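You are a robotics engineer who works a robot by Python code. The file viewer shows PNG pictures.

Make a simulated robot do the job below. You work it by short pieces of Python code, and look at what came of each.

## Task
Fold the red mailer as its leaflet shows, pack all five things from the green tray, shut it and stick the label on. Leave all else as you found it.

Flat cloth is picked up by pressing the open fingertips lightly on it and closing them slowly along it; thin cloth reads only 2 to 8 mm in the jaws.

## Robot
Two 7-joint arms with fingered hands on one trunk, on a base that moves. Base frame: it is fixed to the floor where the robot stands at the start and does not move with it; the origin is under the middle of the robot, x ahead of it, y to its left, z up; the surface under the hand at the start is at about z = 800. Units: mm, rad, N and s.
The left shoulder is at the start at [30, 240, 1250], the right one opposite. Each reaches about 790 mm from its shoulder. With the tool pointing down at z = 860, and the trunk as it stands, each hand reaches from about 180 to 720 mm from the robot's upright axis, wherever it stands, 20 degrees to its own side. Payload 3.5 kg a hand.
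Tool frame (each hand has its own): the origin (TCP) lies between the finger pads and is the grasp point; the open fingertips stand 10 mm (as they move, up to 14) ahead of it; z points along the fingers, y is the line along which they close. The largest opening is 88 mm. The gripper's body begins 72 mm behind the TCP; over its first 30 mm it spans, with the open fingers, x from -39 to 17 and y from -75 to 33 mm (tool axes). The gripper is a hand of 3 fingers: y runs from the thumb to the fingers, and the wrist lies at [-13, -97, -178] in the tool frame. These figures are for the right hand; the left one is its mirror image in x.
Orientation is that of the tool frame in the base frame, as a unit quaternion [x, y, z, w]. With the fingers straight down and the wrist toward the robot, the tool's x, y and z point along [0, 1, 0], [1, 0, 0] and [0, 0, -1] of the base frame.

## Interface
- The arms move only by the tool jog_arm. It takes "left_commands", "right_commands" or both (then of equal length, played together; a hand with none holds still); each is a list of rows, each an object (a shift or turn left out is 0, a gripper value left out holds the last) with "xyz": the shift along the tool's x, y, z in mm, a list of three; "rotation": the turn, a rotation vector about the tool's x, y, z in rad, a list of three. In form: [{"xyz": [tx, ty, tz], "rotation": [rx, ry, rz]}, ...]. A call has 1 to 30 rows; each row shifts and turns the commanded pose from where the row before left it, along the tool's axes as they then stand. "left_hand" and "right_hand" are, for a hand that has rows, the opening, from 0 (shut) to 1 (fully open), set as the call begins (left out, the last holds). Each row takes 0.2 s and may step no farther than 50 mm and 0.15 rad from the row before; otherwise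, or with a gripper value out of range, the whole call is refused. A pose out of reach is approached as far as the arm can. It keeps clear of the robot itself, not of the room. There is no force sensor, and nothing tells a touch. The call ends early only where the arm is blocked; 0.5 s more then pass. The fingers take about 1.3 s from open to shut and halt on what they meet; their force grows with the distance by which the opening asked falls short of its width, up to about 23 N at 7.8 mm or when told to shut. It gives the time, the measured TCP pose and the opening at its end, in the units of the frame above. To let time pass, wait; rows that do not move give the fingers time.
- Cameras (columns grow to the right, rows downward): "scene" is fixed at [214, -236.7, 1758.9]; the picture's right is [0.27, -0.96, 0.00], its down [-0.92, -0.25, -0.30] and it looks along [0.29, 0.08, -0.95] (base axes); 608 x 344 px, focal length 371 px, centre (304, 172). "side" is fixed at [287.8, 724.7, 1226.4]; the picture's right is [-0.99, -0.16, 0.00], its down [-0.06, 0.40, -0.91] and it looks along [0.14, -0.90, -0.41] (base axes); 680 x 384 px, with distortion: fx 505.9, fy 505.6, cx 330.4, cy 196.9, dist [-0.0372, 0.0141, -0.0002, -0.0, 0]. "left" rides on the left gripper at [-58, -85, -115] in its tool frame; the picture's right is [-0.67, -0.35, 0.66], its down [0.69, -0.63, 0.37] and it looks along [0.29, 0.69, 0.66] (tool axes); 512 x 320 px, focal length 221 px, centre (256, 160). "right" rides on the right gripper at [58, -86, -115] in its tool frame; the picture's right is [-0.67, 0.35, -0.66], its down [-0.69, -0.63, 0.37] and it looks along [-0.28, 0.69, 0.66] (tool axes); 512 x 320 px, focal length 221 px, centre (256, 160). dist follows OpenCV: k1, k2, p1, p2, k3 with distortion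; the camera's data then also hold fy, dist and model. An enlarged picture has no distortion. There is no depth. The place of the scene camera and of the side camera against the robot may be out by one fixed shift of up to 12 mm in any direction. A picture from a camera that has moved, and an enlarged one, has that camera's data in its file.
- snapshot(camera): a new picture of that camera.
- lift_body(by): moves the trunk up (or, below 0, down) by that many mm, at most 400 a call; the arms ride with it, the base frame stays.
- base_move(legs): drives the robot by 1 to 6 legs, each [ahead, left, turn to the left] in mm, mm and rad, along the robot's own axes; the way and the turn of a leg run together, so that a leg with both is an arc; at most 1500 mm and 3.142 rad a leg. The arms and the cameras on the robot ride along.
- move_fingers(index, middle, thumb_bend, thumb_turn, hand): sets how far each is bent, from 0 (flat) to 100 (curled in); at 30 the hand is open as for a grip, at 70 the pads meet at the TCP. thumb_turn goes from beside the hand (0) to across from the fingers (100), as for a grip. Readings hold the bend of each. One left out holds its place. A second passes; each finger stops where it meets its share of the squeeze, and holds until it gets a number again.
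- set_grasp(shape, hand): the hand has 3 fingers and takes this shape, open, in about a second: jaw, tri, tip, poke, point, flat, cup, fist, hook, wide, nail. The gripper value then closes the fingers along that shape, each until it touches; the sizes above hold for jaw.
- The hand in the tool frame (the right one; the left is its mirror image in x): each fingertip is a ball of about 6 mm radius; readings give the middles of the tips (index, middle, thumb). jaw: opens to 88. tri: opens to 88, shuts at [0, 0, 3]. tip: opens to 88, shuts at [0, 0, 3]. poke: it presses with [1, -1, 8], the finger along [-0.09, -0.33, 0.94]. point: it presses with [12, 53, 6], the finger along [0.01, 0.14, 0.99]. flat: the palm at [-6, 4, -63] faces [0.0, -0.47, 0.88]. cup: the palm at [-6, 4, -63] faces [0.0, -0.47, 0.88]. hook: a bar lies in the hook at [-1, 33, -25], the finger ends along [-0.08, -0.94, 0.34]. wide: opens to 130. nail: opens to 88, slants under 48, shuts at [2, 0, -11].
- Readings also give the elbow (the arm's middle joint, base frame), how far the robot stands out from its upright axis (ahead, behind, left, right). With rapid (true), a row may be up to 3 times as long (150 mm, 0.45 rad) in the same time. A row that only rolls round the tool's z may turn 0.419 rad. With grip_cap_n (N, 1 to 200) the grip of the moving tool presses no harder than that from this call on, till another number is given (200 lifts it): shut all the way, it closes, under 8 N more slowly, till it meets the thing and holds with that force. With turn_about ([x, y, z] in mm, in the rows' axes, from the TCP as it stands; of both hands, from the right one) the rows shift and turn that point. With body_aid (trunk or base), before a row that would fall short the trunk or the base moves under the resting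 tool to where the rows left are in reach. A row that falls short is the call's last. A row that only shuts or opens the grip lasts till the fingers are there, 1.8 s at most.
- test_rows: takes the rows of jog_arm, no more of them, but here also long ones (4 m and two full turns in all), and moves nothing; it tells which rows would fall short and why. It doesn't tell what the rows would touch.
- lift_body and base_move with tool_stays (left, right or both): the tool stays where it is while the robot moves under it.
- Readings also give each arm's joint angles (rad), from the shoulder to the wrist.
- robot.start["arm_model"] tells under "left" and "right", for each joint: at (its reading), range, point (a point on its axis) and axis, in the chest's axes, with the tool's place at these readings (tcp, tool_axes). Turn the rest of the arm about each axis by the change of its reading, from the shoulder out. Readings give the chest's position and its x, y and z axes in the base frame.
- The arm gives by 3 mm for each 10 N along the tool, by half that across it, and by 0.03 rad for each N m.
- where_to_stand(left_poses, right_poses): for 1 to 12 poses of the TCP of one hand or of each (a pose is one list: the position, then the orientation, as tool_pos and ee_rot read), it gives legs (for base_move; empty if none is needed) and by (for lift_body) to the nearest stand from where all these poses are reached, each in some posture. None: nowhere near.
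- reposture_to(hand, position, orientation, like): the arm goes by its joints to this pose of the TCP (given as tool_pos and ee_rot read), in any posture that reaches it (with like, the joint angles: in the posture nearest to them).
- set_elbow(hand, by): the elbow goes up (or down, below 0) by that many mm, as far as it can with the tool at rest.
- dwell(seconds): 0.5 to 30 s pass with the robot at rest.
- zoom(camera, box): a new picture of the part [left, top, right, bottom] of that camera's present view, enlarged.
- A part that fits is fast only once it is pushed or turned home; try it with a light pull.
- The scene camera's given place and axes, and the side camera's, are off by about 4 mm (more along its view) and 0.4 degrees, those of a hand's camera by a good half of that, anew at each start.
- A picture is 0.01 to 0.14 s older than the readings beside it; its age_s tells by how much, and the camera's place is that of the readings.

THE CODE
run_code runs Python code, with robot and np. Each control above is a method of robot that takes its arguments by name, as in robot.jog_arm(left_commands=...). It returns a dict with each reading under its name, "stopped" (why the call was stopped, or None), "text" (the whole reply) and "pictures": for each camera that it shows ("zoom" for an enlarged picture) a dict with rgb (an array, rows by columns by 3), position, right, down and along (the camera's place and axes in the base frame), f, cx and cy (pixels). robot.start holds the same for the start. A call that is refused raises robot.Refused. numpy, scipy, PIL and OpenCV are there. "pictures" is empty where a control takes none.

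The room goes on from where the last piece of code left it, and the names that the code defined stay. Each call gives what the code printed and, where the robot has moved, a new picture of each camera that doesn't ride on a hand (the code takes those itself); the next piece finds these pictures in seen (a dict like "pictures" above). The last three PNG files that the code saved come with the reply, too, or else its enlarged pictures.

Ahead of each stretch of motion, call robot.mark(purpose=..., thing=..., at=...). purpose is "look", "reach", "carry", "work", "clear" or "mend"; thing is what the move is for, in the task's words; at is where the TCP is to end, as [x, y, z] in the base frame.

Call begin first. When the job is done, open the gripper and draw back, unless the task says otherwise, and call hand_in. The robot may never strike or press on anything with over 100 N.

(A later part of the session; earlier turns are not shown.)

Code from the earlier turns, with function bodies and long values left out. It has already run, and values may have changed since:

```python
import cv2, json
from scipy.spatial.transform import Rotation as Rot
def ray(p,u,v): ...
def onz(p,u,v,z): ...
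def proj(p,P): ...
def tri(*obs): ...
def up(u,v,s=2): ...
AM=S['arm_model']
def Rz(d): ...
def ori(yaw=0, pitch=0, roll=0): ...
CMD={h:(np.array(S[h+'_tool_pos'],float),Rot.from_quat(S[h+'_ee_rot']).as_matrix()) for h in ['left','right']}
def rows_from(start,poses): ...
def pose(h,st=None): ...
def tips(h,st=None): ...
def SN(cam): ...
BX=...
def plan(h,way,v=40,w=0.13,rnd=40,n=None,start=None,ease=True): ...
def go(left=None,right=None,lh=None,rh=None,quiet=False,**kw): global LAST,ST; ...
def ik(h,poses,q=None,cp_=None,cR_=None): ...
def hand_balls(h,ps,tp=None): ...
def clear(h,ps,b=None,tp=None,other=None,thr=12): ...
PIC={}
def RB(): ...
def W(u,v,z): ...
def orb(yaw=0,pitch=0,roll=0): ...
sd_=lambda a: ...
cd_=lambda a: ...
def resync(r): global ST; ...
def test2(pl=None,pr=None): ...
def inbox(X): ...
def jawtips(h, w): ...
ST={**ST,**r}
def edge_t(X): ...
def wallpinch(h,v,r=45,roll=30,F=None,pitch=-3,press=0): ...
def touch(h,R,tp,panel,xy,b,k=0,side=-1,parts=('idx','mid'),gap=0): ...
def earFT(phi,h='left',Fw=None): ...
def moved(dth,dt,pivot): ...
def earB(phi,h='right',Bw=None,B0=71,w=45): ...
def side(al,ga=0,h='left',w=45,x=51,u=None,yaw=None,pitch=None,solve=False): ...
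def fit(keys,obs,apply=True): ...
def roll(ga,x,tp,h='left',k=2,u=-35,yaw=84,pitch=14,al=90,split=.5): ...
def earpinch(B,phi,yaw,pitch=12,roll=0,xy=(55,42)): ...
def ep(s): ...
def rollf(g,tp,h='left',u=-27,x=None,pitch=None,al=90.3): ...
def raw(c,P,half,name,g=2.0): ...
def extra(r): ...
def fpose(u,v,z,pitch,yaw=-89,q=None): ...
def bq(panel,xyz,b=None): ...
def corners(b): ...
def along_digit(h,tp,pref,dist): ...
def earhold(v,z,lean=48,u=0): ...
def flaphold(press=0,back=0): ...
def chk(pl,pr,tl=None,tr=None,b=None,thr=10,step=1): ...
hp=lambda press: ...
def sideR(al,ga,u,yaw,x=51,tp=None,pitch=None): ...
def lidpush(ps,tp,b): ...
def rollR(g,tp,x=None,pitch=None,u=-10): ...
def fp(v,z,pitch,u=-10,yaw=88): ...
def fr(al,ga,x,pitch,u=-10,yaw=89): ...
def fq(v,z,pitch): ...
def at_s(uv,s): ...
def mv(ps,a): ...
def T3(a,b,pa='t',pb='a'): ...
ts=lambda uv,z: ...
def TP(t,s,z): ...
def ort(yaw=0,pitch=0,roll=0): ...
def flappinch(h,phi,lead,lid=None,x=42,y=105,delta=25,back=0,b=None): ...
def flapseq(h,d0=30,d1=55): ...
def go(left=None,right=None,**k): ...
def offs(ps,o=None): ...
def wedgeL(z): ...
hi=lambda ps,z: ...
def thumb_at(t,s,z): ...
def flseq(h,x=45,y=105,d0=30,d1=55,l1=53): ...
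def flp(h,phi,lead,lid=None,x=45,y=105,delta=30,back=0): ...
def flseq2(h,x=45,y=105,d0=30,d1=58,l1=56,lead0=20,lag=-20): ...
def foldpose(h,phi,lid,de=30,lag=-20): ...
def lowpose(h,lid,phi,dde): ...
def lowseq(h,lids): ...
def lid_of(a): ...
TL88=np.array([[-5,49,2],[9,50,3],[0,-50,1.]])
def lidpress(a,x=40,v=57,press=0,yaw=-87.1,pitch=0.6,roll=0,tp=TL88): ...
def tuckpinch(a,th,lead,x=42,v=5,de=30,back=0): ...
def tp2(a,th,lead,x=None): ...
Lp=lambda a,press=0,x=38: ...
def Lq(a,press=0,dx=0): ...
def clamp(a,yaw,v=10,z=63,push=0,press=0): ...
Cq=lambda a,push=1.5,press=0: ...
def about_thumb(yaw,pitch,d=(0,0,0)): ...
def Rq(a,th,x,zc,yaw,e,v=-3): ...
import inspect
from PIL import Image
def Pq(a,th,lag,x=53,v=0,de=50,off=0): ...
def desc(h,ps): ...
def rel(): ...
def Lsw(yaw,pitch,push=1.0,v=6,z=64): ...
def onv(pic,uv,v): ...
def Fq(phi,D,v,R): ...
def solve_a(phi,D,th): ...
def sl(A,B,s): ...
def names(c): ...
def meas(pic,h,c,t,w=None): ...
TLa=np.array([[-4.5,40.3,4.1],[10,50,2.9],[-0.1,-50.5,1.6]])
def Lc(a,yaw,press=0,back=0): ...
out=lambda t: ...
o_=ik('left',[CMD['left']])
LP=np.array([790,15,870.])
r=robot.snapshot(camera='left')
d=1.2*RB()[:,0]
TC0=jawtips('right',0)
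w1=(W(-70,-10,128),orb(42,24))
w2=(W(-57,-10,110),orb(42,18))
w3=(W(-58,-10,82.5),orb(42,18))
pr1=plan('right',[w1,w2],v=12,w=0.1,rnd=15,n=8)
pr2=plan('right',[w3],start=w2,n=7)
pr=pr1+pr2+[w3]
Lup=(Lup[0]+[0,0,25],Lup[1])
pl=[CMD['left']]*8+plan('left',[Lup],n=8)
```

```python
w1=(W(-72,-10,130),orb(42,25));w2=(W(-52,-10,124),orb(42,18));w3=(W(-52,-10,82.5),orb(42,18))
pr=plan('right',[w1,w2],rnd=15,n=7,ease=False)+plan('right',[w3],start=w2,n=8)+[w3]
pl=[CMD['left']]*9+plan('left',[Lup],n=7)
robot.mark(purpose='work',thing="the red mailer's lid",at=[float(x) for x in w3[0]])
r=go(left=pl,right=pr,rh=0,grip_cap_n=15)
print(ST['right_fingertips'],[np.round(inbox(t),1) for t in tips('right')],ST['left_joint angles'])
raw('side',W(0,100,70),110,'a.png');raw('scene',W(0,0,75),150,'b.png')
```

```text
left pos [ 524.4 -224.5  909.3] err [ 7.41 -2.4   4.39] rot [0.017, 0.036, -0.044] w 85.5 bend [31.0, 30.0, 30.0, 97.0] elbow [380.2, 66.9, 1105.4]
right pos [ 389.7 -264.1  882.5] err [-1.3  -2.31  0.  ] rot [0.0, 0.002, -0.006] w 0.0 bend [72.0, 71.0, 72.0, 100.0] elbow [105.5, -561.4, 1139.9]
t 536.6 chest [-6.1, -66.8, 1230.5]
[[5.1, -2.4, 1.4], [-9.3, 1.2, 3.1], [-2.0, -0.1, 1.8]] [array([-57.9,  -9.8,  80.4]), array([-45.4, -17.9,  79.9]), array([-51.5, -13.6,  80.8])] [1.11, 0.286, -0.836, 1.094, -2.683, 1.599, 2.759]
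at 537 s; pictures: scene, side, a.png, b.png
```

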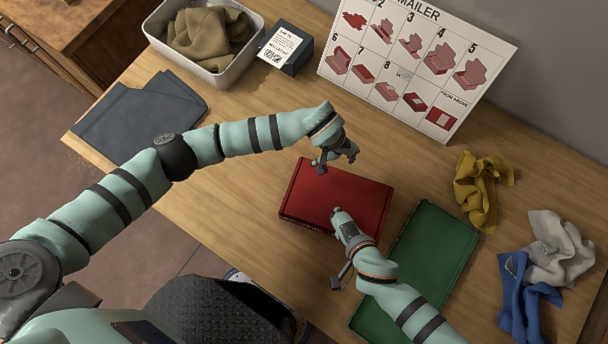

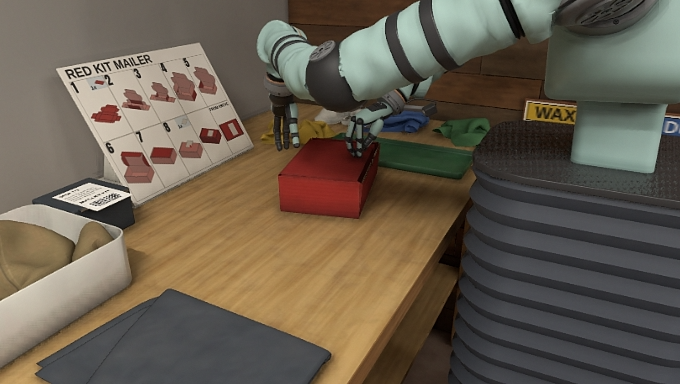

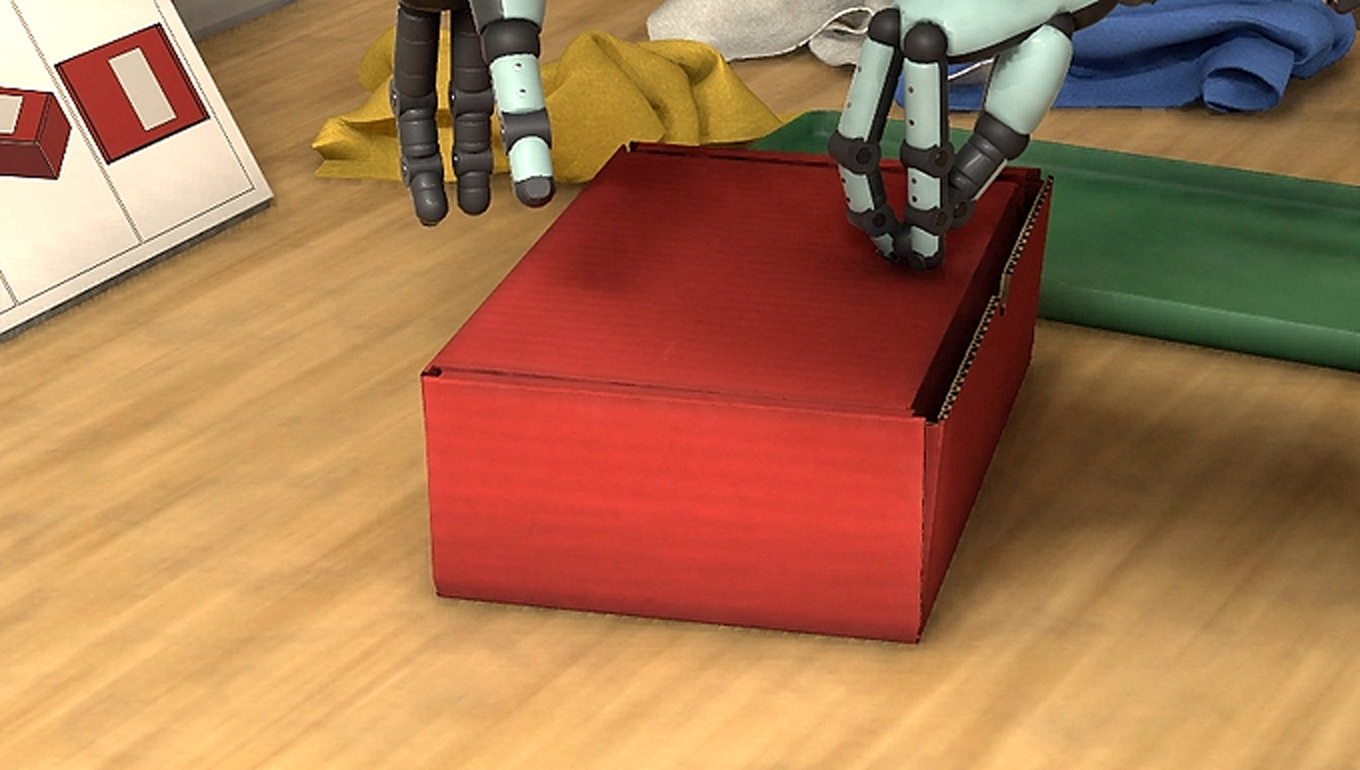

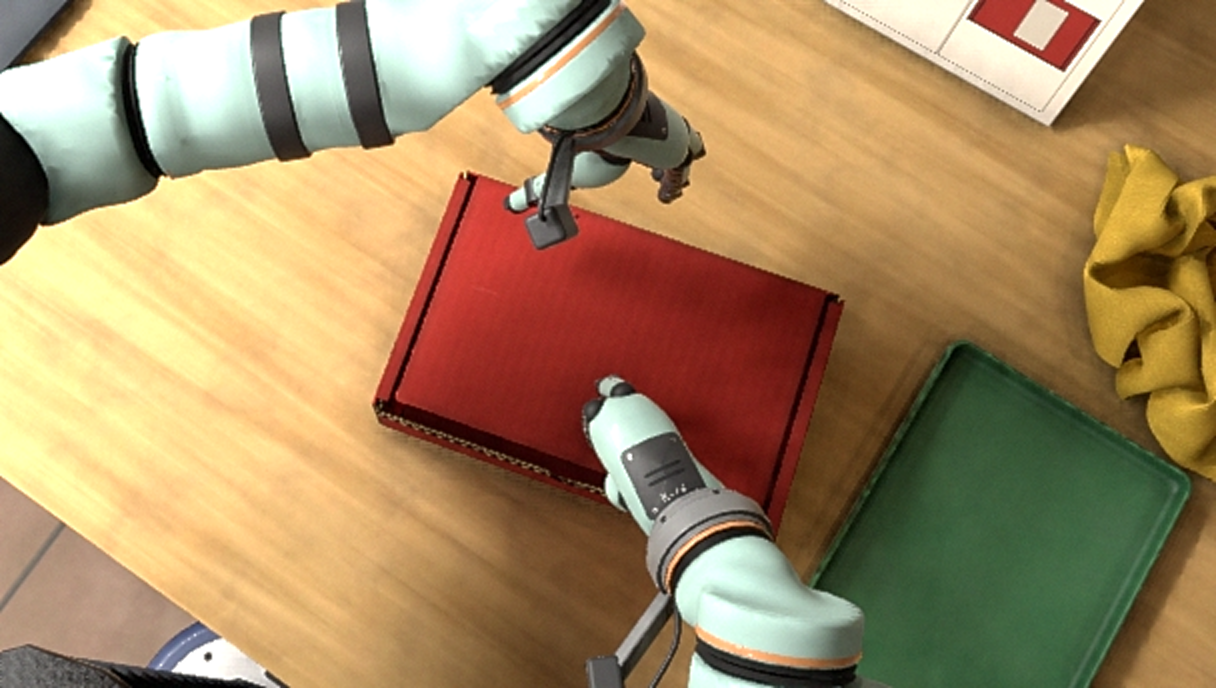

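```python
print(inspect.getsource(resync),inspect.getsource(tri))
pts={'L bl':((690,97),(186,341)),'L br':((867,199),(521,207)),'L fr':((677,438),(917,313)),'L fl':((496,329),(593,462)),
'bar l':((512,263),(448,458)),'bar r':((748,404),(878,270)),'D bl':((686,25),(2,362)),'D br':((958,180),(520,161)),'D fr':((780,393),(882,255)),'D fl':((510,240),(380,474)),'D fr bottom':((790,510),(936,570))}
LB={}
for k,(a_,b_) in pts.items():
    o_=T3(a_,b_,'c','d');LB[k]=np.array(o_[0] if isinstance(o_,tuple) else o_);print(k,o_)
for i,j in(('L bl','L br'),('L fl','L fr'),('L fl','L bl'),('L fr','L br')):
    d=LB[j]-LB[i];print(i,j,np.round(np.linalg.norm(d),1),np.round(np.degrees(np.arctan2(d[1],d[0])),1),np.round(d[2],1))
raw('side',W(0,0,75)*0+np.array([790,-270,850.]),70,'e.png',g=1.2)
```

```text
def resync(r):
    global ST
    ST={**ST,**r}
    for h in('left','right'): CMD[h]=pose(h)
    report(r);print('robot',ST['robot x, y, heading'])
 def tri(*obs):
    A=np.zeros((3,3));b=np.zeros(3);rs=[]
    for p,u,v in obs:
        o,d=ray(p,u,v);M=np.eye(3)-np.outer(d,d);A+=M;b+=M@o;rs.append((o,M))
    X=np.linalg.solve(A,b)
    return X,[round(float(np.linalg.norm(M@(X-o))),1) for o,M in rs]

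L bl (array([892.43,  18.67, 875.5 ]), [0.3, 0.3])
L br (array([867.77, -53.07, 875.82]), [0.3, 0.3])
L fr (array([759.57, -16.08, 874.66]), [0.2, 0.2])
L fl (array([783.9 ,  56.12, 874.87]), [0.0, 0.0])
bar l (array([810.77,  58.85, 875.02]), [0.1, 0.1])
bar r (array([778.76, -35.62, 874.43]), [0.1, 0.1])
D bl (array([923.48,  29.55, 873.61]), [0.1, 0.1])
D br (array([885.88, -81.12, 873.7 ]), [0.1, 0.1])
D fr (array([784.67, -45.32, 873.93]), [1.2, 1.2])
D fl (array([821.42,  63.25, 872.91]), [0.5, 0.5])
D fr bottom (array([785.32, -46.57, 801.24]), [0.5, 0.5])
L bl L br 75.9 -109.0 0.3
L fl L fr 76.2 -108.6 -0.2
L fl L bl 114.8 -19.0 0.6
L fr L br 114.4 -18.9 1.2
at 537 s; pictures: e.png
```

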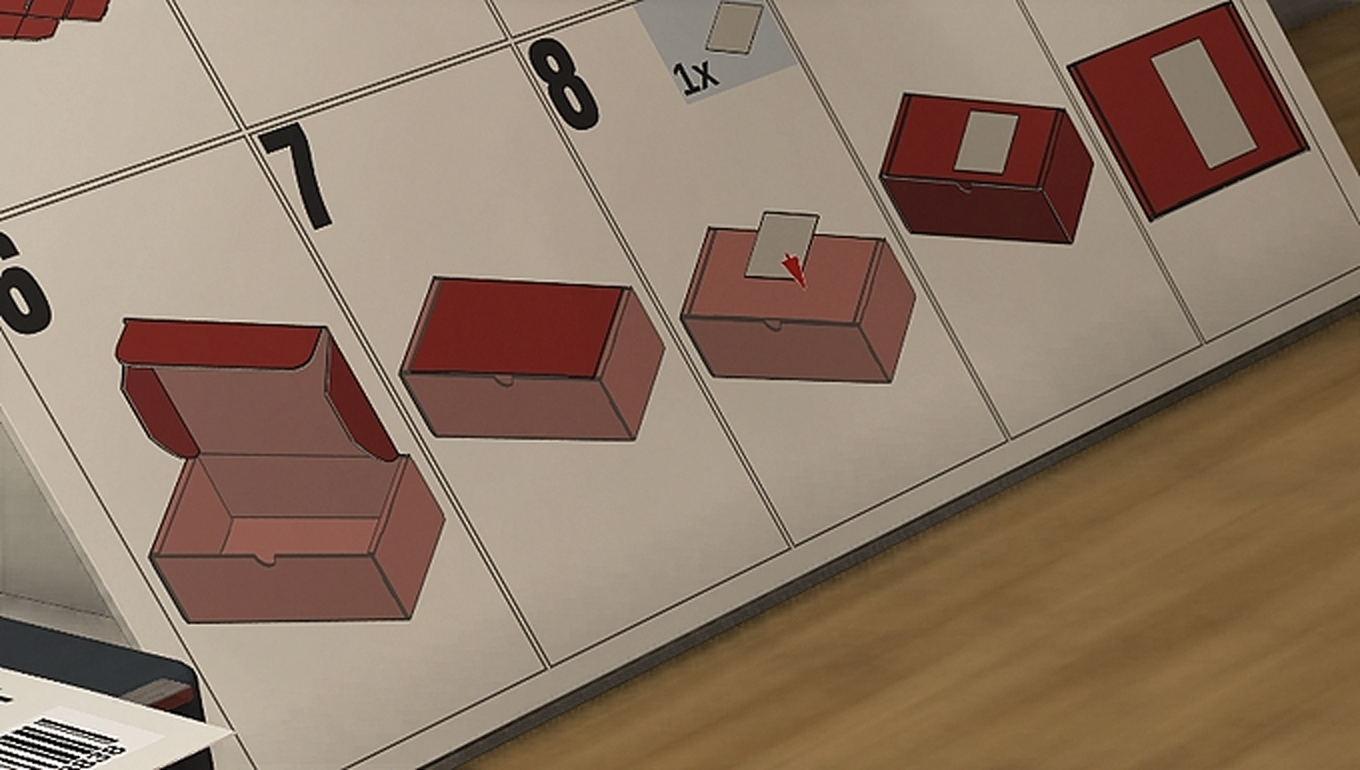

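```python
p_=PIC['e'];o_,d_=ray(p_,*up(1190,105));PF=o_+d_*((760-o_[0])/d_[0]) if False else o_+d_*1250
raw('side',PF,24,'f.png',g=1.3)
# tub rim
for k,(a_,b_) in {'tub corner':((212,480),(826,655))}.items(): print(k,T3(a_,b_,'c','d'))
zt=T3((212,480),(826,655),'c','d')[0][2]
LH=np.radians(-18.9);lu=np.array([np.cos(LH),np.sin(LH),0]);lv=np.array([-np.sin(LH),np.cos(LH),0]);LF=(LB['L fr']+LB['L fl'])/2
for uv in[(553,70),(530,120),(235,460),(180,487),(120,478),(0,400)]:
    X=onz(PIC['c'],*up(*uv),zt);print(np.round(X,0),np.round([(X-LF)@lu,(X-LF)@lv],0))
X=onz(PIC['c'],*up(978,470),803);print('leaflet corner',np.round([(X-LF)@lu,(X-LF)@lv],0))
CMD['left']=(pose('left')[0]-np.array([1.0,1.5,2.2]),pose('left')[1])
def Rf(h,e): return ori(h,90-e)@Rz(180)
gF=(LF+lu*10,Rf(-18.9,5));gN=(LF+lu*10,ori(-18.9,50))
for nm,g in(('flip',gF),('norm',gN)):
    ps=plan('left',[(CMD['left'][0]+[30,60,90],sl(CMD['left'][1],g[1],0.3)),(g[0]-lu*70+[0,0,20],g[1]),g],n=28)
    print(nm,np.degrees(Rot.from_matrix(CMD['left'][1].T@g[1]).magnitude()),test2(ps,None))
    for x in ik('left',ps)[3::4]: print('   ',np.round(x[0],2),np.round(x[1],0),round(x[3],3))
```

```text
tub corner (array([697.69, 127.99, 880.22]), [0.9, 0.9])
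[887.  67. 880.] [94. 82.]
[865.  69. 880.] [72. 76.]
[708. 123. 880.] [-94.  77.]
[693. 138. 880.] [-112.   86.]
[691. 158. 880.] [-121.  105.]
[709. 208. 880.] [-120.  157.]
leaflet corner [  87. -106.]
flip 145.93998708358237 every row is in reach
    [ 1.23  0.37 -0.97  1.17 -2.65  1.71  2.49] [ 400.   74. 1141.] 0.0
    [ 1.32  0.49 -1.1   1.31 -2.65  1.76  2.21] [ 415.   95. 1175.] 0.0
    [ 1.31  0.61 -1.22  1.43 -2.68  1.65  1.96] [ 419.  130. 1182.] 0.0
    [ 1.27  0.74 -1.35  1.51 -2.73  1.45  1.75] [ 417.  172. 1181.] 0.0
    [ 1.22  0.87 -1.48  1.54 -2.8   1.15  1.58] [ 410.  214. 1181.] 0.0
    [ 1.2   0.96 -1.63  1.45 -2.86  0.76  1.48] [ 402.  243. 1183.] 0.014
    [ 1.19  0.71 -1.7   0.81 -2.42  0.3   1.11] [ 408.  175. 1146.] 0.001
norm 79.8483732356153 left hand would fall short: row 7, 8, 9, 11, 13, 15 (row 7: joint 5, 7 at its end (1 is at the shoulder); short by 5.0 mm and 0.035 rad; another posture of the arm reaches the last pose; with body_aid the robot looks for a place from which the rows are in reach)
    [ 1.03  0.45 -0.78  1.42 -2.79  1.59  2.94] [ 388.  122. 1097.] 0.0
    [ 0.9   0.56 -0.66  1.66 -2.86  1.54  3.  ] [ 378.  172. 1081.] 0.08
    [ 0.67  0.58 -0.48  1.72 -2.86  1.28  3.  ] [ 338.  210. 1036.] 0.177
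    [ 0.46  0.46 -0.24  1.67 -2.86  0.95  3.  ] [285. 212. 990.] 0.206
    [ 0.39  0.04  0.27  1.52 -2.84  0.68  2.4 ] [231. 121. 953.] 0.001
    [ 0.43  0.33 -0.    1.17 -2.23  0.05  2.53] [269. 188. 974.] 0.0
    [ 0.83  0.56 -0.93  0.62 -1.57 -0.51  3.  ] [ 362.  178. 1058.] 0.009
at 537 s; pictures: scene, side, f.png
```

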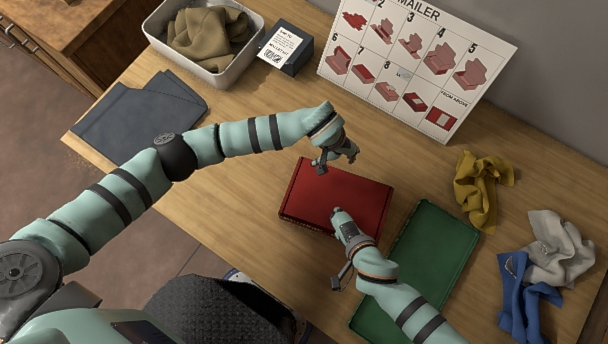

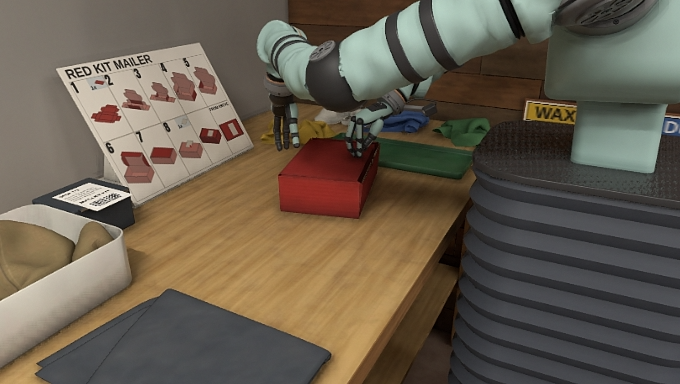

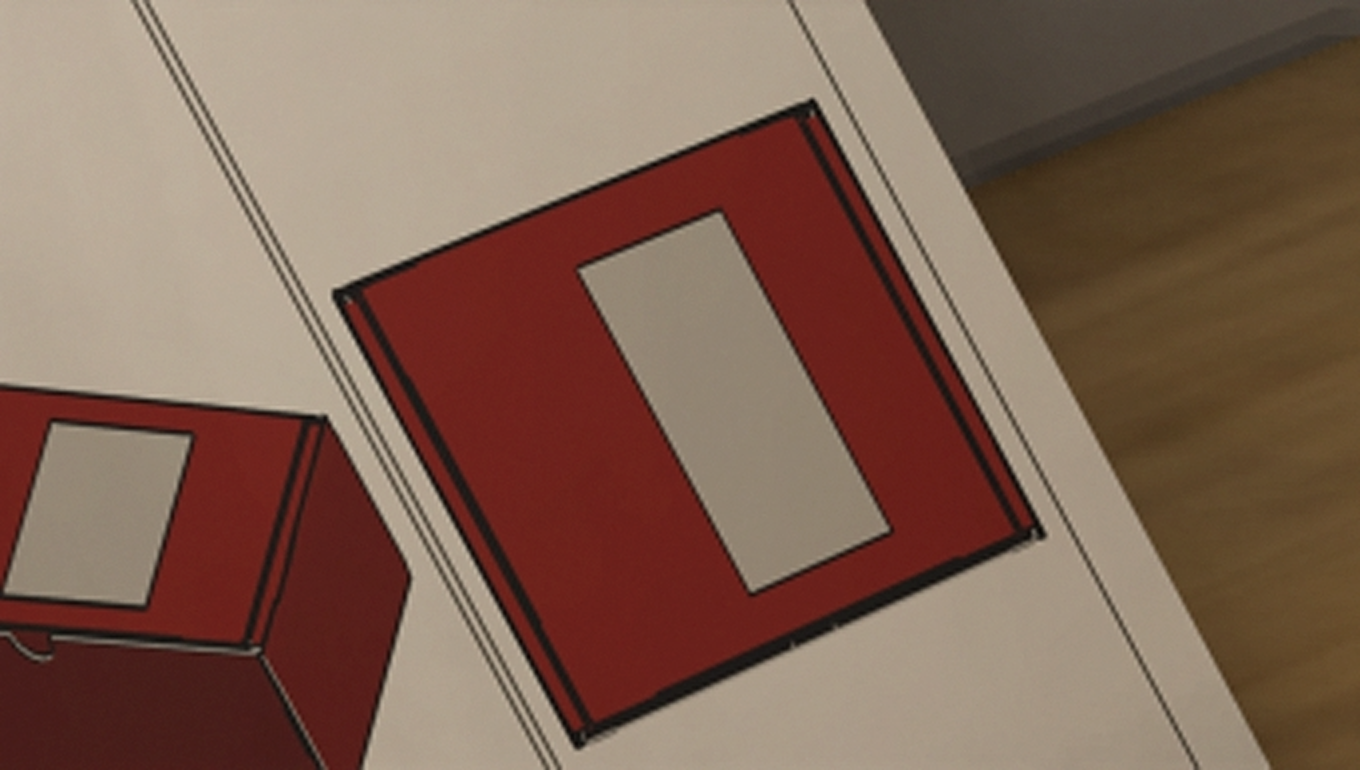

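```python
Hm=cv2.getPerspectiveTransform(np.float32([(333,292),(815,99),(1046,536),(578,749)]),np.float32([(78.5,124.7),(78.5,-124.7),(-78.5,-124.7),(-78.5,124.7)]))
q_=cv2.perspectiveTransform(np.float32([[(577,269),(721,210),(892,531),(753,596)]]),Hm)[0];print(q_,q_.mean(0))
BX['lid']=lid_of(0);BX['tuck']=88
obs=[('a','oL',(74,-77.5,-1.5),(421,375)),('a','oL',(74,77.5,-1.5),(924,419)),('a','base',(77.5,124.2,-1.5),(436,596)),('a','base',(-77.5,124.2,-1.5),(918,642)),('a','lid',(151,112.5,-1.5),(911,407)),
('b','oL',(74,-77.5,-1.5),(462,172)),('b','oL',(74,77.5,-1.5),(374,402)),('b','oR',(74,77.5,-1.5),(845,299)),('b','lid',(151,112.5,0),(394,401)),('a','lid',(151,-112.5,-1.5),(1019,181)),('a','F',(73,-120.3,0),(937,421))]
fit(['x','y','th','B','lid','F'],obs);print('a',180-BX['B']-BX['lid'])
hb=np.degrees(BX['th']);LC=np.array([q_.mean(0)[0],q_.mean(0)[1]]);print(hb,LC)
ZL=76.6
def place(tilt,dep=13,lift=0,c=None,e=None):
    c=LC if c is None else c;L_=114.5-dep
    Xp=W(c[0]+57.25-L_*cd_(tilt),c[1],ZL+L_*sd_(tilt)+lift);R=Rf(hb,tilt if e is None else e);return (Xp-R@[0,0,3],R)
gF=(LF+lu*13-Rf(-18.9,5)@[0,0,3],Rf(-18.9,5))
wayA=[(CMD['left'][0]+[35,70,60],sl(CMD['left'][1],gF[1],0.3)),(gF[0]-lu*75+[0,0,12],gF[1]),gF]
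for tl_ in(18,22,26):
    pp=place(tl_);print(tl_,desc('left',pp),clear('left',pp,None,jawtips('left',0),thr=25))
pp=place(22);wayB=[(gF[0]-lu*25+[0,0,40],Rf(-18.9,15)),hi(pp,pp[0][2]+35) if False else (pp[0]+[0,0,40],pp[1]),pp]
psA=plan('left',wayA,n=20);psB=plan('left',wayB,start=gF,n=20)
print(test2(psA+psB,None))
for x in ik('left',psA+psB)[3::4]: print('   ',np.round(x[0],2),np.round(x[1],0),round(x[3],3))
```

```text
[[ 57.04  18.33]
 [ 57.12 -57.14]
 [-56.92 -57.44]
 [-57.72  17.57]] [ -0.12 -19.67]
{'x': 442.0, 'y': -257.2, 'th': -0.07, 'B': 88.5, 'lid': 92.1, 'F': 86.0} res mm [1.3 0.8 1.  1.5 0.3 0.5 0.1 0.8 0.9 0.3 0.6]
a -0.6129591550714082
-4.01115696566812 [ -0.12 -19.67]
18 tcp [-42. -20. 109.] wrist [-182.  -33.  256.] cam [-125.   38.  226.] z-el -18 z-yaw -0 x-el 0 F:mid1 6.7; lid:mid1 7.7; tuck:mid1 8.6
22 tcp [-40. -20. 116.] wrist [-168.  -33.  272.] cam [-114.   38.  239.] z-el -22 z-yaw -0 x-el 0 F:mid1 16.1; lid:mid1 16.3; tuck:mid1 17.5
26 tcp [-37. -20. 122.] wrist [-154.  -33.  288.] cam [-102.   38.  250.] z-el -26 z-yaw -0 x-el 0 
left hand would fall short: row 10 (row 10: joint 5 at its end (1 is at the shoulder); short by 46.0 mm and 0.227 rad; another posture of the arm reaches the last pose; with body_aid the robot looks for a place from which the rows are in reach)
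    [ 1.23  0.4  -1.    1.2  -2.66  1.69  2.42] [ 402.   82. 1141.] 0.0
    [ 1.27  0.56 -1.17  1.37 -2.67  1.67  2.08] [ 415.  119. 1166.] 0.0
    [ 1.24  0.72 -1.34  1.48 -2.74  1.44  1.81] [ 415.  168. 1170.] 0.0
    [ 1.21  0.88 -1.53  1.52 -2.83  1.08  1.61] [ 408.  218. 1177.] 0.0
    [ 1.1   0.92 -1.55  1.25 -2.86  0.56  1.31] [ 395.  242. 1156.] 0.001
    [ 1.6   0.69 -2.45  1.07 -2.13  0.14  1.55] [ 426.  141. 1246.] 0.0
    [ 1.75  0.69 -2.34  1.48 -2.43  0.55  1.76] [ 423.  126. 1290.] 0.0
    [ 1.85  0.53 -2.27  1.67 -2.44  0.85  1.9 ] [ 412.   68. 1309.] 0.0
    [ 1.93  0.3  -2.16  1.69 -2.31  1.06  1.96] [ 383.   -3. 1316.] 0.0
    [ 1.98  0.04 -2.02  1.55 -2.14  1.23  1.94] [ 337.  -70. 1305.] 0.0
at 537 s; pictures: scene, side
```

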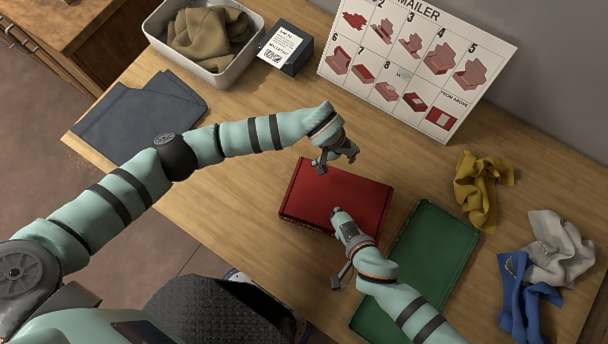

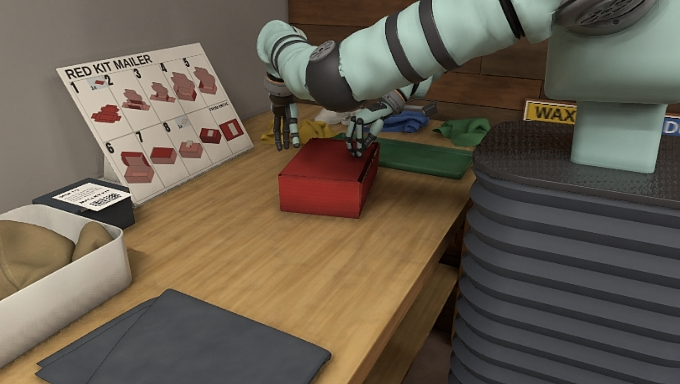

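```python
def tst(ps):
    t=robot.test_rows(left_commands=rows_from(CMD['left'],ps))['text'];return [l for l in t.split('\n') if 'fingertips' not in l][0][:150]
for dy,e in[(0,5),(0,12),(8,5),(8,12),(15,8),(0,-5),(8,0)]:
    R=Rf(-18.9+dy,e);g=(LF+lu*13-R@[0,0,3],R)
    wA=[(CMD['left'][0]+[40,70,55],sl(CMD['left'][1],R,0.3)),(g[0]-lu*60+[0,0,10],R),g]
    Rp=Rf(hb+dy,21);pp=(place(21)[0],Rp)
    wB=[(g[0]-lu*25+[0,0,40],Rf(-18.9+dy,15)),(pp[0]+[0,0,40],Rp),pp]
    pa=plan('left',wA,n=19,ease=False);pb=plan('left',wB,start=g,n=11,ease=False)
    o_=ik('left',pa+pb);print(dy,e,tst(pa+pb),'\n    j5',np.round([x[0][4] for x in o_[::3]],2),'j6',np.round([x[0][5] for x in o_[::3]],2))
```

```text
Traceback (most recent call last):
  File "code308", line 9, in <module>
    o_=ik('left',pa+pb);print(dy,e,tst(pa+pb),'\n    j5',np.round([x[0][4] for x in o_[::3]],2),'j6',np.round([x[0][5] for x in o_[::3]],2))
                                   ~~~^^^^^^^
  File "code308", line 2, in tst
    t=robot.test_rows(left_commands=rows_from(CMD['left'],ps))['text'];return [l for l in t.split('\n') if 'fingertips' not in l][0][:150]
      ~~~~~~~~~~~~~~~^^^^^^^^^^^^^^^^^^^^^^^^^^^^^^^^^^^^^^^^^
Refused: the rows must be a list of 1 to 30 entries
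at 537 s; pictures: none, as the robot has not moved
```

```python
def thin(ps,n=30): return [ps[int(round(i))] for i in np.linspace(0,len(ps)-1,min(n,len(ps))+1)[1:]] if len(ps)>n else ps
for dy,e in[(0,5),(0,12),(8,5),(8,12),(15,8),(0,-5),(8,0)]:
    R=Rf(-18.9+dy,e);g=(LF+lu*13-R@[0,0,3],R)
    wA=[(CMD['left'][0]+[40,70,55],sl(CMD['left'][1],R,0.3)),(g[0]-lu*60+[0,0,10],R),g]
    Rp=Rf(hb+dy,21);pp=(place(21)[0],Rp)
    wB=[(g[0]-lu*25+[0,0,40],Rf(-18.9+dy,15)),(pp[0]+[0,0,40],Rp),pp]
    pa=plan('left',wA,ease=False);pb=plan('left',wB,start=g,ease=False)
    o_=ik('left',pa+pb);print(dy,e,len(pa),len(pb),tst(thin(pa)),'|',tst(thin(pa+pb)),'\n    j5',np.round([x[0][4] for x in o_[::3]],2),'j6',np.round([x[0][5] for x in o_[::3]],2))
```

```text
0 5 21 14 every row is in reach | every row is in reach 
    j5 [-2.66 -2.65 -2.66 -2.7  -2.75 -2.81 -2.86 -2.1  -2.45 -2.52 -2.43 -2.29] j6 [1.62 1.69 1.67 1.53 1.32 1.04 0.66 0.2  0.63 0.95 1.2  1.38]
0 12 21 14 every row is in reach | every row is in reach 
    j5 [-2.66 -2.63 -2.62 -2.64 -2.66 -2.67 -2.6  -2.21 -2.63 -2.78 -2.8  -2.78] j6 [1.61 1.68 1.67 1.54 1.36 1.1  0.77 0.63 0.99 1.33 1.61 1.81]
8 5 20 14 every row is in reach | left hand would fall short: row 30 (row 30: the arm would meet the other arm; short by 19.0 mm and 0.0 rad; the last pose is in reach with the trunk m 
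    j5 [-2.66 -2.65 -2.66 -2.7  -2.76 -2.83 -2.85 -2.23 -2.46 -2.45 -2.34 -2.29] j6 [1.62 1.71 1.69 1.55 1.35 1.05 0.58 0.54 0.88 1.16 1.36 1.45]
8 12 20 14 every row is in reach | left hand would fall short: row 30 (row 30: the arm would meet the other arm; short by 19.0 mm and 0.0 rad; the last pose is in reach with the trunk m 
    j5 [-2.66 -2.63 -2.62 -2.64 -2.67 -2.7  -2.59 -2.53 -2.75 -2.81 -2.8  -2.81] j6 [1.62 1.7  1.69 1.56 1.37 1.12 0.74 0.9  1.25 1.54 1.79 1.84]
15 8 19 14 every row is in reach | left hand would fall short: row 30 (row 30: the arm would meet the other arm; short by 37.0 mm and 0.0 rad; the last pose is in reach with the trunk m 
    j5 [-2.66 -2.64 -2.64 -2.68 -2.73 -2.8  -2.6  -2.66 -2.77 -2.78 -2.77] j6 [1.62 1.72 1.7  1.57 1.37 1.08 0.67 1.12 1.43 1.69 1.9 ]
0 -5 21 15 left hand would fall short: row 16, 17, 18, 19, 20 (row 16: joint 3, 5 at its end (1 is at the shoulder); short by 7.0 mm and 0.052 rad; another postu | left hand would fall short: row 13, 14, 15, 16, 17, 18 (row 13: joint 3, 5 at its end (1 is at the shoulder); short by 7.0 mm and 0.052 rad; another p 
    j5 [-2.67 -2.68 -2.71 -2.77 -2.84 -2.86 -2.86 -2.82 -2.86 -2.86 -2.86 -2.86] j6 [1.62 1.69 1.67 1.52 1.27 0.75 0.72 0.68 1.21 1.34 1.57 1.82]
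8 0 20 15 left hand would fall short: row 17, 18, 19 (row 17: joint 5 at its end (1 is at the shoulder); short by 6.0 mm and 0.035 rad; another posture of the a | left hand would fall short: row 14, 15, 16, 17, 30 (row 14: joint 5 at its end (1 is at the shoulder); short by 6.0 mm and 0.035 rad; the last pose is 
    j5 [-2.67 -2.66 -2.68 -2.74 -2.81 -2.86 -2.86 -2.25 -2.49 -2.53 -2.47 -2.37] j6 [1.62 1.71 1.69 1.55 1.33 0.96 0.61 0.53 0.88 1.17 1.4  1.56]
at 537 s; pictures: scene, side
```

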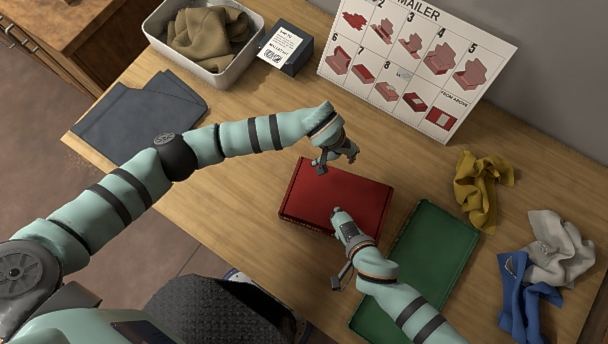

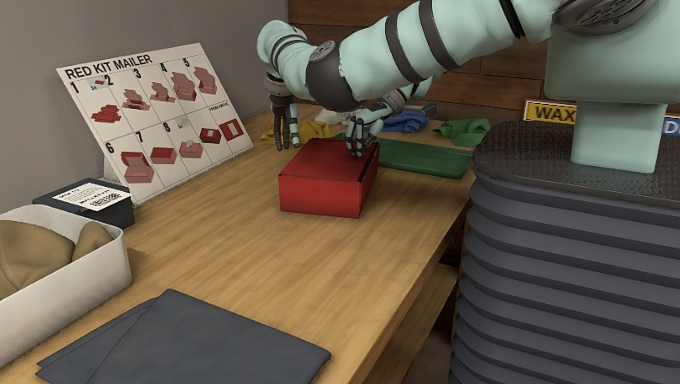

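```python
Rg=Rf(-18.9,11);eLg=np.array([1.0,1.0,2.0]);gF=(LF+lu*12-Rg@[0,0,3]-eLg,Rg)
pre=(gF[0]-lu*55+[0,0,6],Rg)
wA=[(CMD['left'][0]+[40,70,55],sl(CMD['left'][1],Rg,0.3)),pre]
pl=plan('left',wA,ease=False)+plan('left',[gF],start=pre,v=16)
wait=(W(38,-92,128),orb(70,18))
pr=plan('right',[(CMD['right'][0]+[0,0,35],CMD['right'][1]),wait],v=20,rnd=25)
print(len(pl),len(pr));chk(pl,pr,tl=TL88,tr=TC0,thr=15)
TLo=jawtips('left',34)
for i in range(0,len(pl),2):
    X,r_,N_=hand_balls('left',pl[i],TL88 if i<8 else TLo);A_=np.c_[(X-LF)@lu,(X-LF)@lv,X[:,2]]
    dt=np.linalg.norm(np.maximum(np.c_[np.abs(A_[:,0]+10)-110,76-A_[:,1],A_[:,2]-882],0),axis=1)-r_
    dd=np.linalg.norm(np.maximum(np.c_[33-A_[:,0],np.abs(A_[:,1])-58,A_[:,2]-875],0),axis=1)-r_
    print(i,np.round(pl[i][0],0),'tub %.0f disp %.0f'%(dt.min(),dd.min()),end=' | ')
robot.mark(purpose='reach',thing='the label',at=[float(x) for x in gF[0]])
r=go(left=pl,right=pr,lh=34/88)
print(ST['left_joint angles'],ST['left_fingertips'])
raw('side',LF,60,'a.png',g=1.3);raw('side',W(0,100,70),110,'b.png')
r=robot.snapshot(camera='left');PIC['l']=r['pictures']['left'];Image.fromarray(r['pictures']['left']['rgb']).resize((1024,640)).save('c.png')
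```

```text
25 9
0 L  | R lid:th3 8.3
0 [ 530. -214.  916.] tub 345 disp 300 | 2 [ 543. -191.  935.] tub 317 disp 277 | 4 [ 558. -167.  950.] tub 293 disp 256 | 6 [ 576. -142.  954.] tub 266 disp 231 | 8 [ 599. -115.  944.] tub 245 disp 197 | 10 [622. -88. 933.] tub 213 disp 165 | 12 [645. -61. 921.] tub 181 disp 137 | 14 [669. -34. 909.] tub 150 disp 111 | 16 [692.  -7. 897.] tub 119 disp 91 | 18 [716.  20. 885.] tub 83 disp 77 | 20 [735.  31. 878.] tub 58 disp 62 | 22 [761.  22. 875.] tub 58 disp 36 | 24 [779.  16. 873.] tub 58 disp 18 | left pos [780.4  19.6 875.9] err [1.1  3.51 2.57] rot [0.002, 0.001, 0.004] w 34.7 bend [55.0, 55.0, 52.0, 100.0] elbow [409.7, 183.1, 1148.2]
right pos [ 473.  -351.4  925.4] err [-0.45  0.26 -2.6 ] rot [-0.001, 0.006, -0.002] w 0.0 bend [73.0, 71.0, 73.0, 100.0] elbow [209.0, -504.1, 1264.4]
t 542.9 chest [-4.3, -66.0, 1231.0]
[1.183, 0.731, -1.59, 0.831, -2.112, 0.44, 0.651] [[-4.0, 22.6, 2.9], [8.9, 22.6, 2.6], [0.4, -23.9, 2.2]]
at 543 s; pictures: scene, side, a.png, b.png, c.png
```

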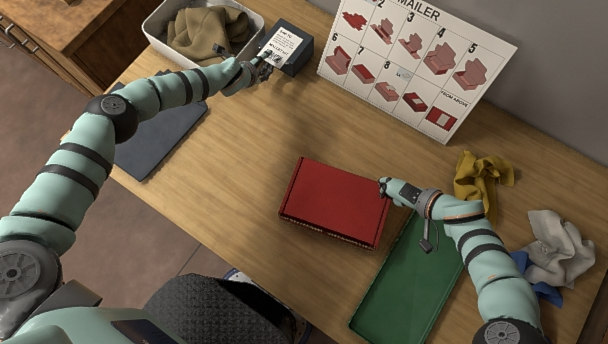

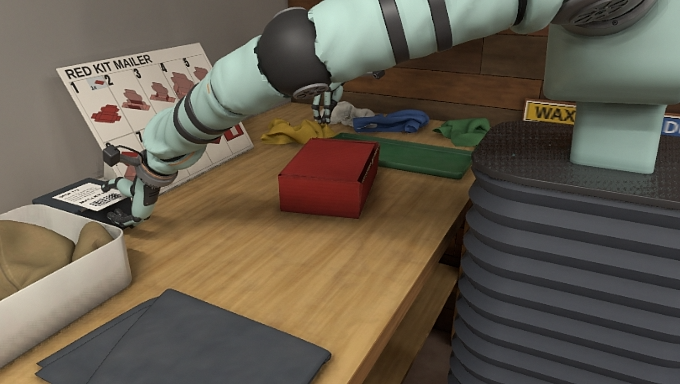

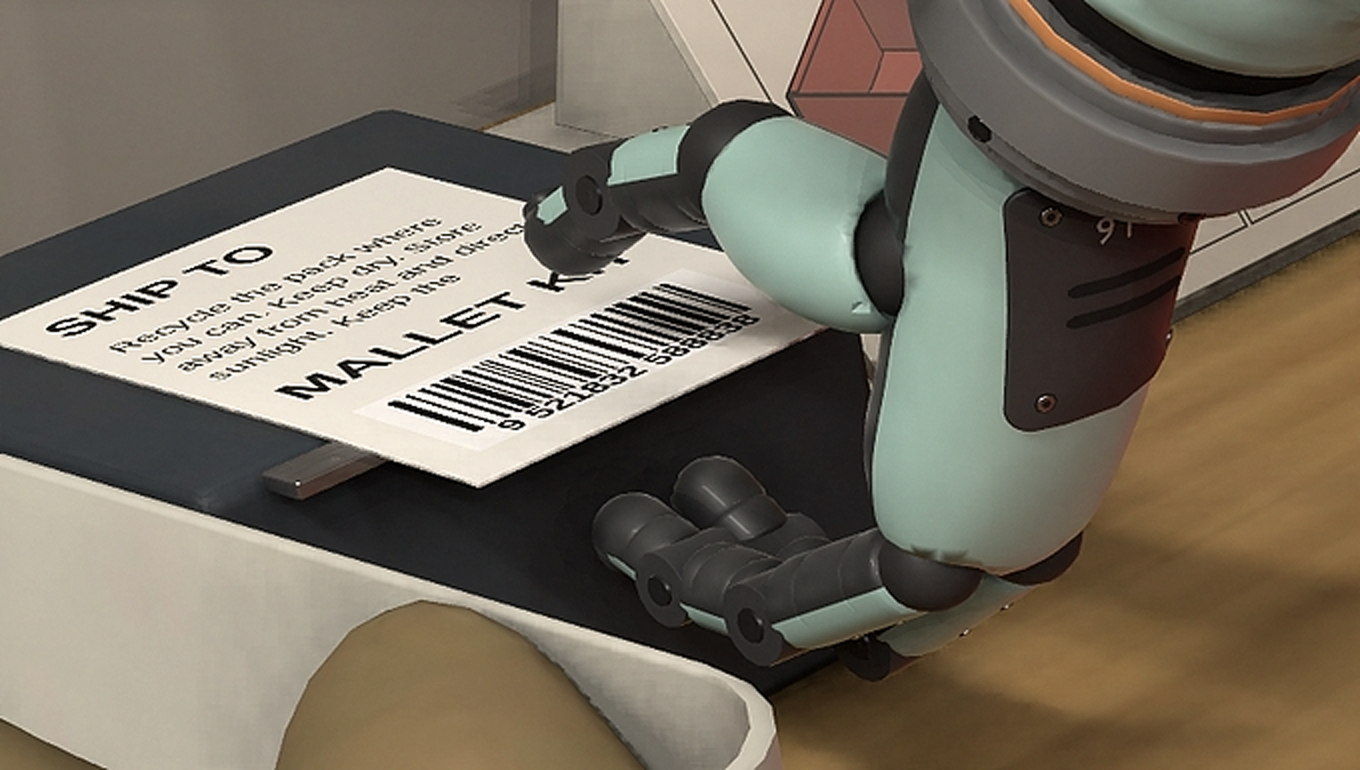

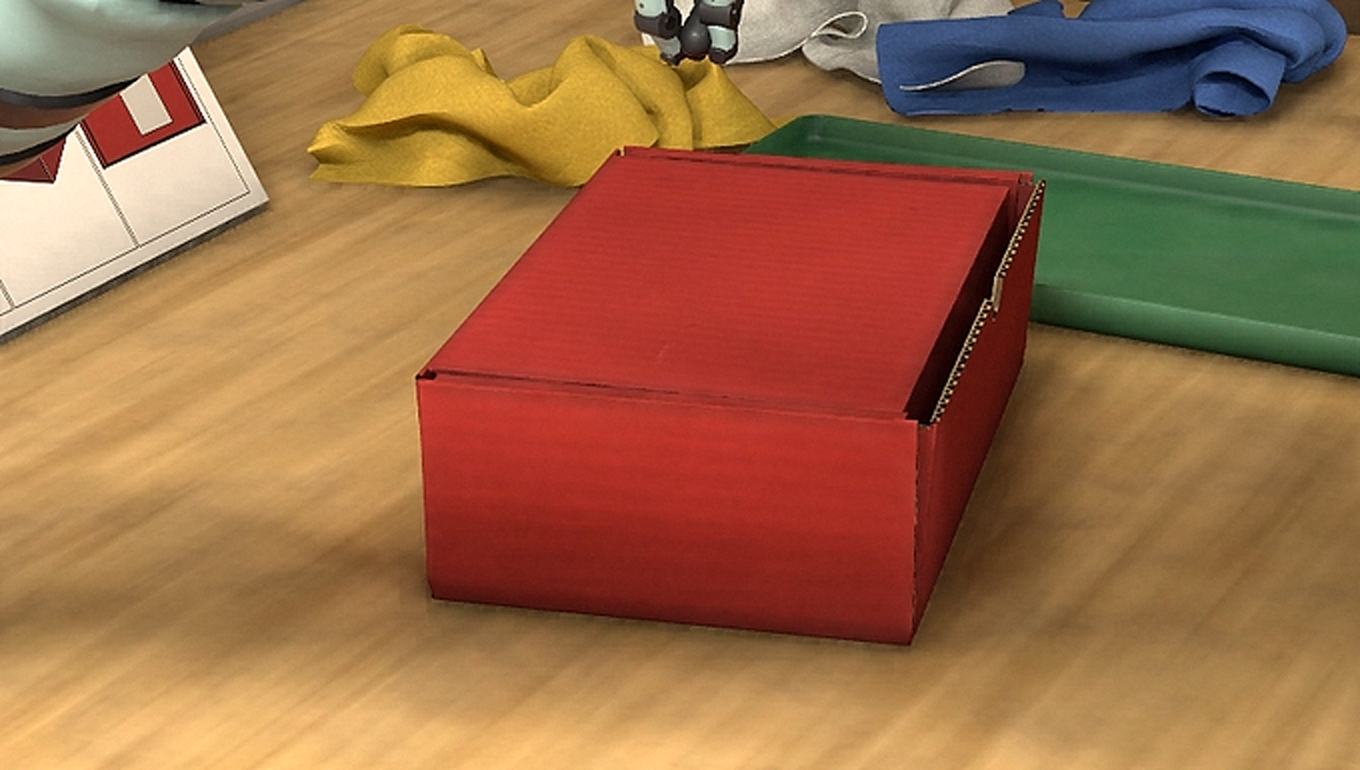

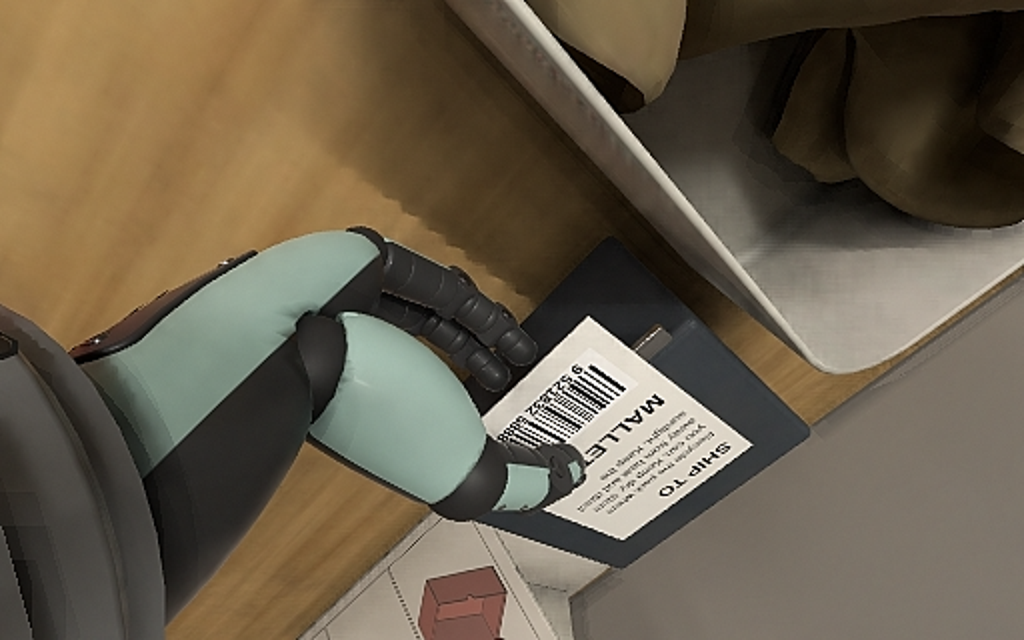

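```python
inL=lambda X:np.round([(X-LF)@lu,(X-LF)@lv,X[2]-LF[2]],1)
for t,uv in zip(tips('left'),[(632,530),(711,494),(563,238)]):
    p_=PIC['a'];d=(t-p_['position'])@p_['along'];e_=(np.array(up(*uv))-proj(p_,t)[0])*d/p_['f']
    print(inL(t),'seen offset',np.round(e_,1),inL(t+e_[0]*p_['right']+e_[1]*p_['down']))
for k,uv in(('L fl',(588,316)),('L bl',(753,444)),('L br',(624,539))):
    print(k,inL(LB[k]),inL(onz(PIC['l'],*up(*uv),LB[k][2])))
```

```text
[  6.8   6.4 -21.6] seen offset [-2.6  0.5] [  9.    7.8 -22. ]
[  6.6  -6.5 -21.6] seen offset [-1.1 -0. ] [  7.6  -6.  -21.5]
[15.1  2.  24.2] seen offset [-2.6  1.2] [17.2  3.6 23.1]
L fl [-0.2 38.1  0.1] [-3.8 38.3  0.1]
L bl [114.6  37.8   0.7] [112.2  38.6   0.7]
L br [114.5 -38.    1.1] [111.6 -37.7   1.1]
at 543 s; pictures: none, as the robot has not moved
```

```python
p0=(CMD['left'][0]+np.array([0,0,-0.5])-lv*1.5,CMD['left'][1])
robot.mark(purpose='reach',thing='the label',at=[float(x) for x in p0[0]])
r=go(left=[p0]*6,lh=0,grip_cap_n=14);print(ST['left_fingertips'])
raw('side',LF,60,'a.png',g=1.3)
p1=(p0[0]+np.array([0,0,24.])+lu*2.5,Rf(-18.9,14))
robot.mark(purpose='work',thing='the label',at=[float(x) for x in p1[0]])
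r=go(left=plan('left',[p1],n=6));print(ST['left_fingertips'])
raw('side',LF+lu*30,75,'b.png',g=1.3)
r=robot.snapshot(camera='left');PIC['l']=r['pictures']['left'];Image.fromarray(r['pictures']['left']['rgb']).resize((1024,640)).save('c.png')
```

```text
left pos [779.1  18.8 875.8] err [0.29 4.13 2.97] rot [0.002, 0.001, 0.004] w 1.5 bend [70.0, 70.0, 66.0, 100.0] elbow [409.7, 183.1, 1148.2]
right pos [ 471.1 -352.9  927.3] err [-2.35 -1.24 -0.7 ] rot [-0.001, 0.006, -0.002] w 0.0 bend [73.0, 71.0, 73.0, 100.0] elbow [205.6, -502.2, 1260.2]
t 544.5 chest [-4.4, -65.9, 1231.0]
[[-4.0, 2.0, 4.0], [9.4, 3.8, 3.3], [-0.1, -10.4, 2.8]]
left pos [780.2  17.  898.3] err [-0.98  3.14  1.47] rot [0.001, -0.004, 0.003] w 0.0 bend [71.0, 71.0, 68.0, 100.0] elbow [413.1, 183.1, 1171.7]
right pos [ 471.2 -352.9  927.3] err [-2.25 -1.24 -0.7 ] rot [-0.001, 0.006, -0.002] w 0.0 bend [73.0, 71.0, 73.0, 100.0] elbow [205.6, -502.2, 1260.2]
t 546.0 chest [-4.2, -65.9, 1231.0]
[[-7.4, 0.4, 2.8], [8.5, 1.1, 2.8], [-1.1, -7.3, 1.8]]
at 546 s; pictures: scene, side, a.png, b.png, c.png
```

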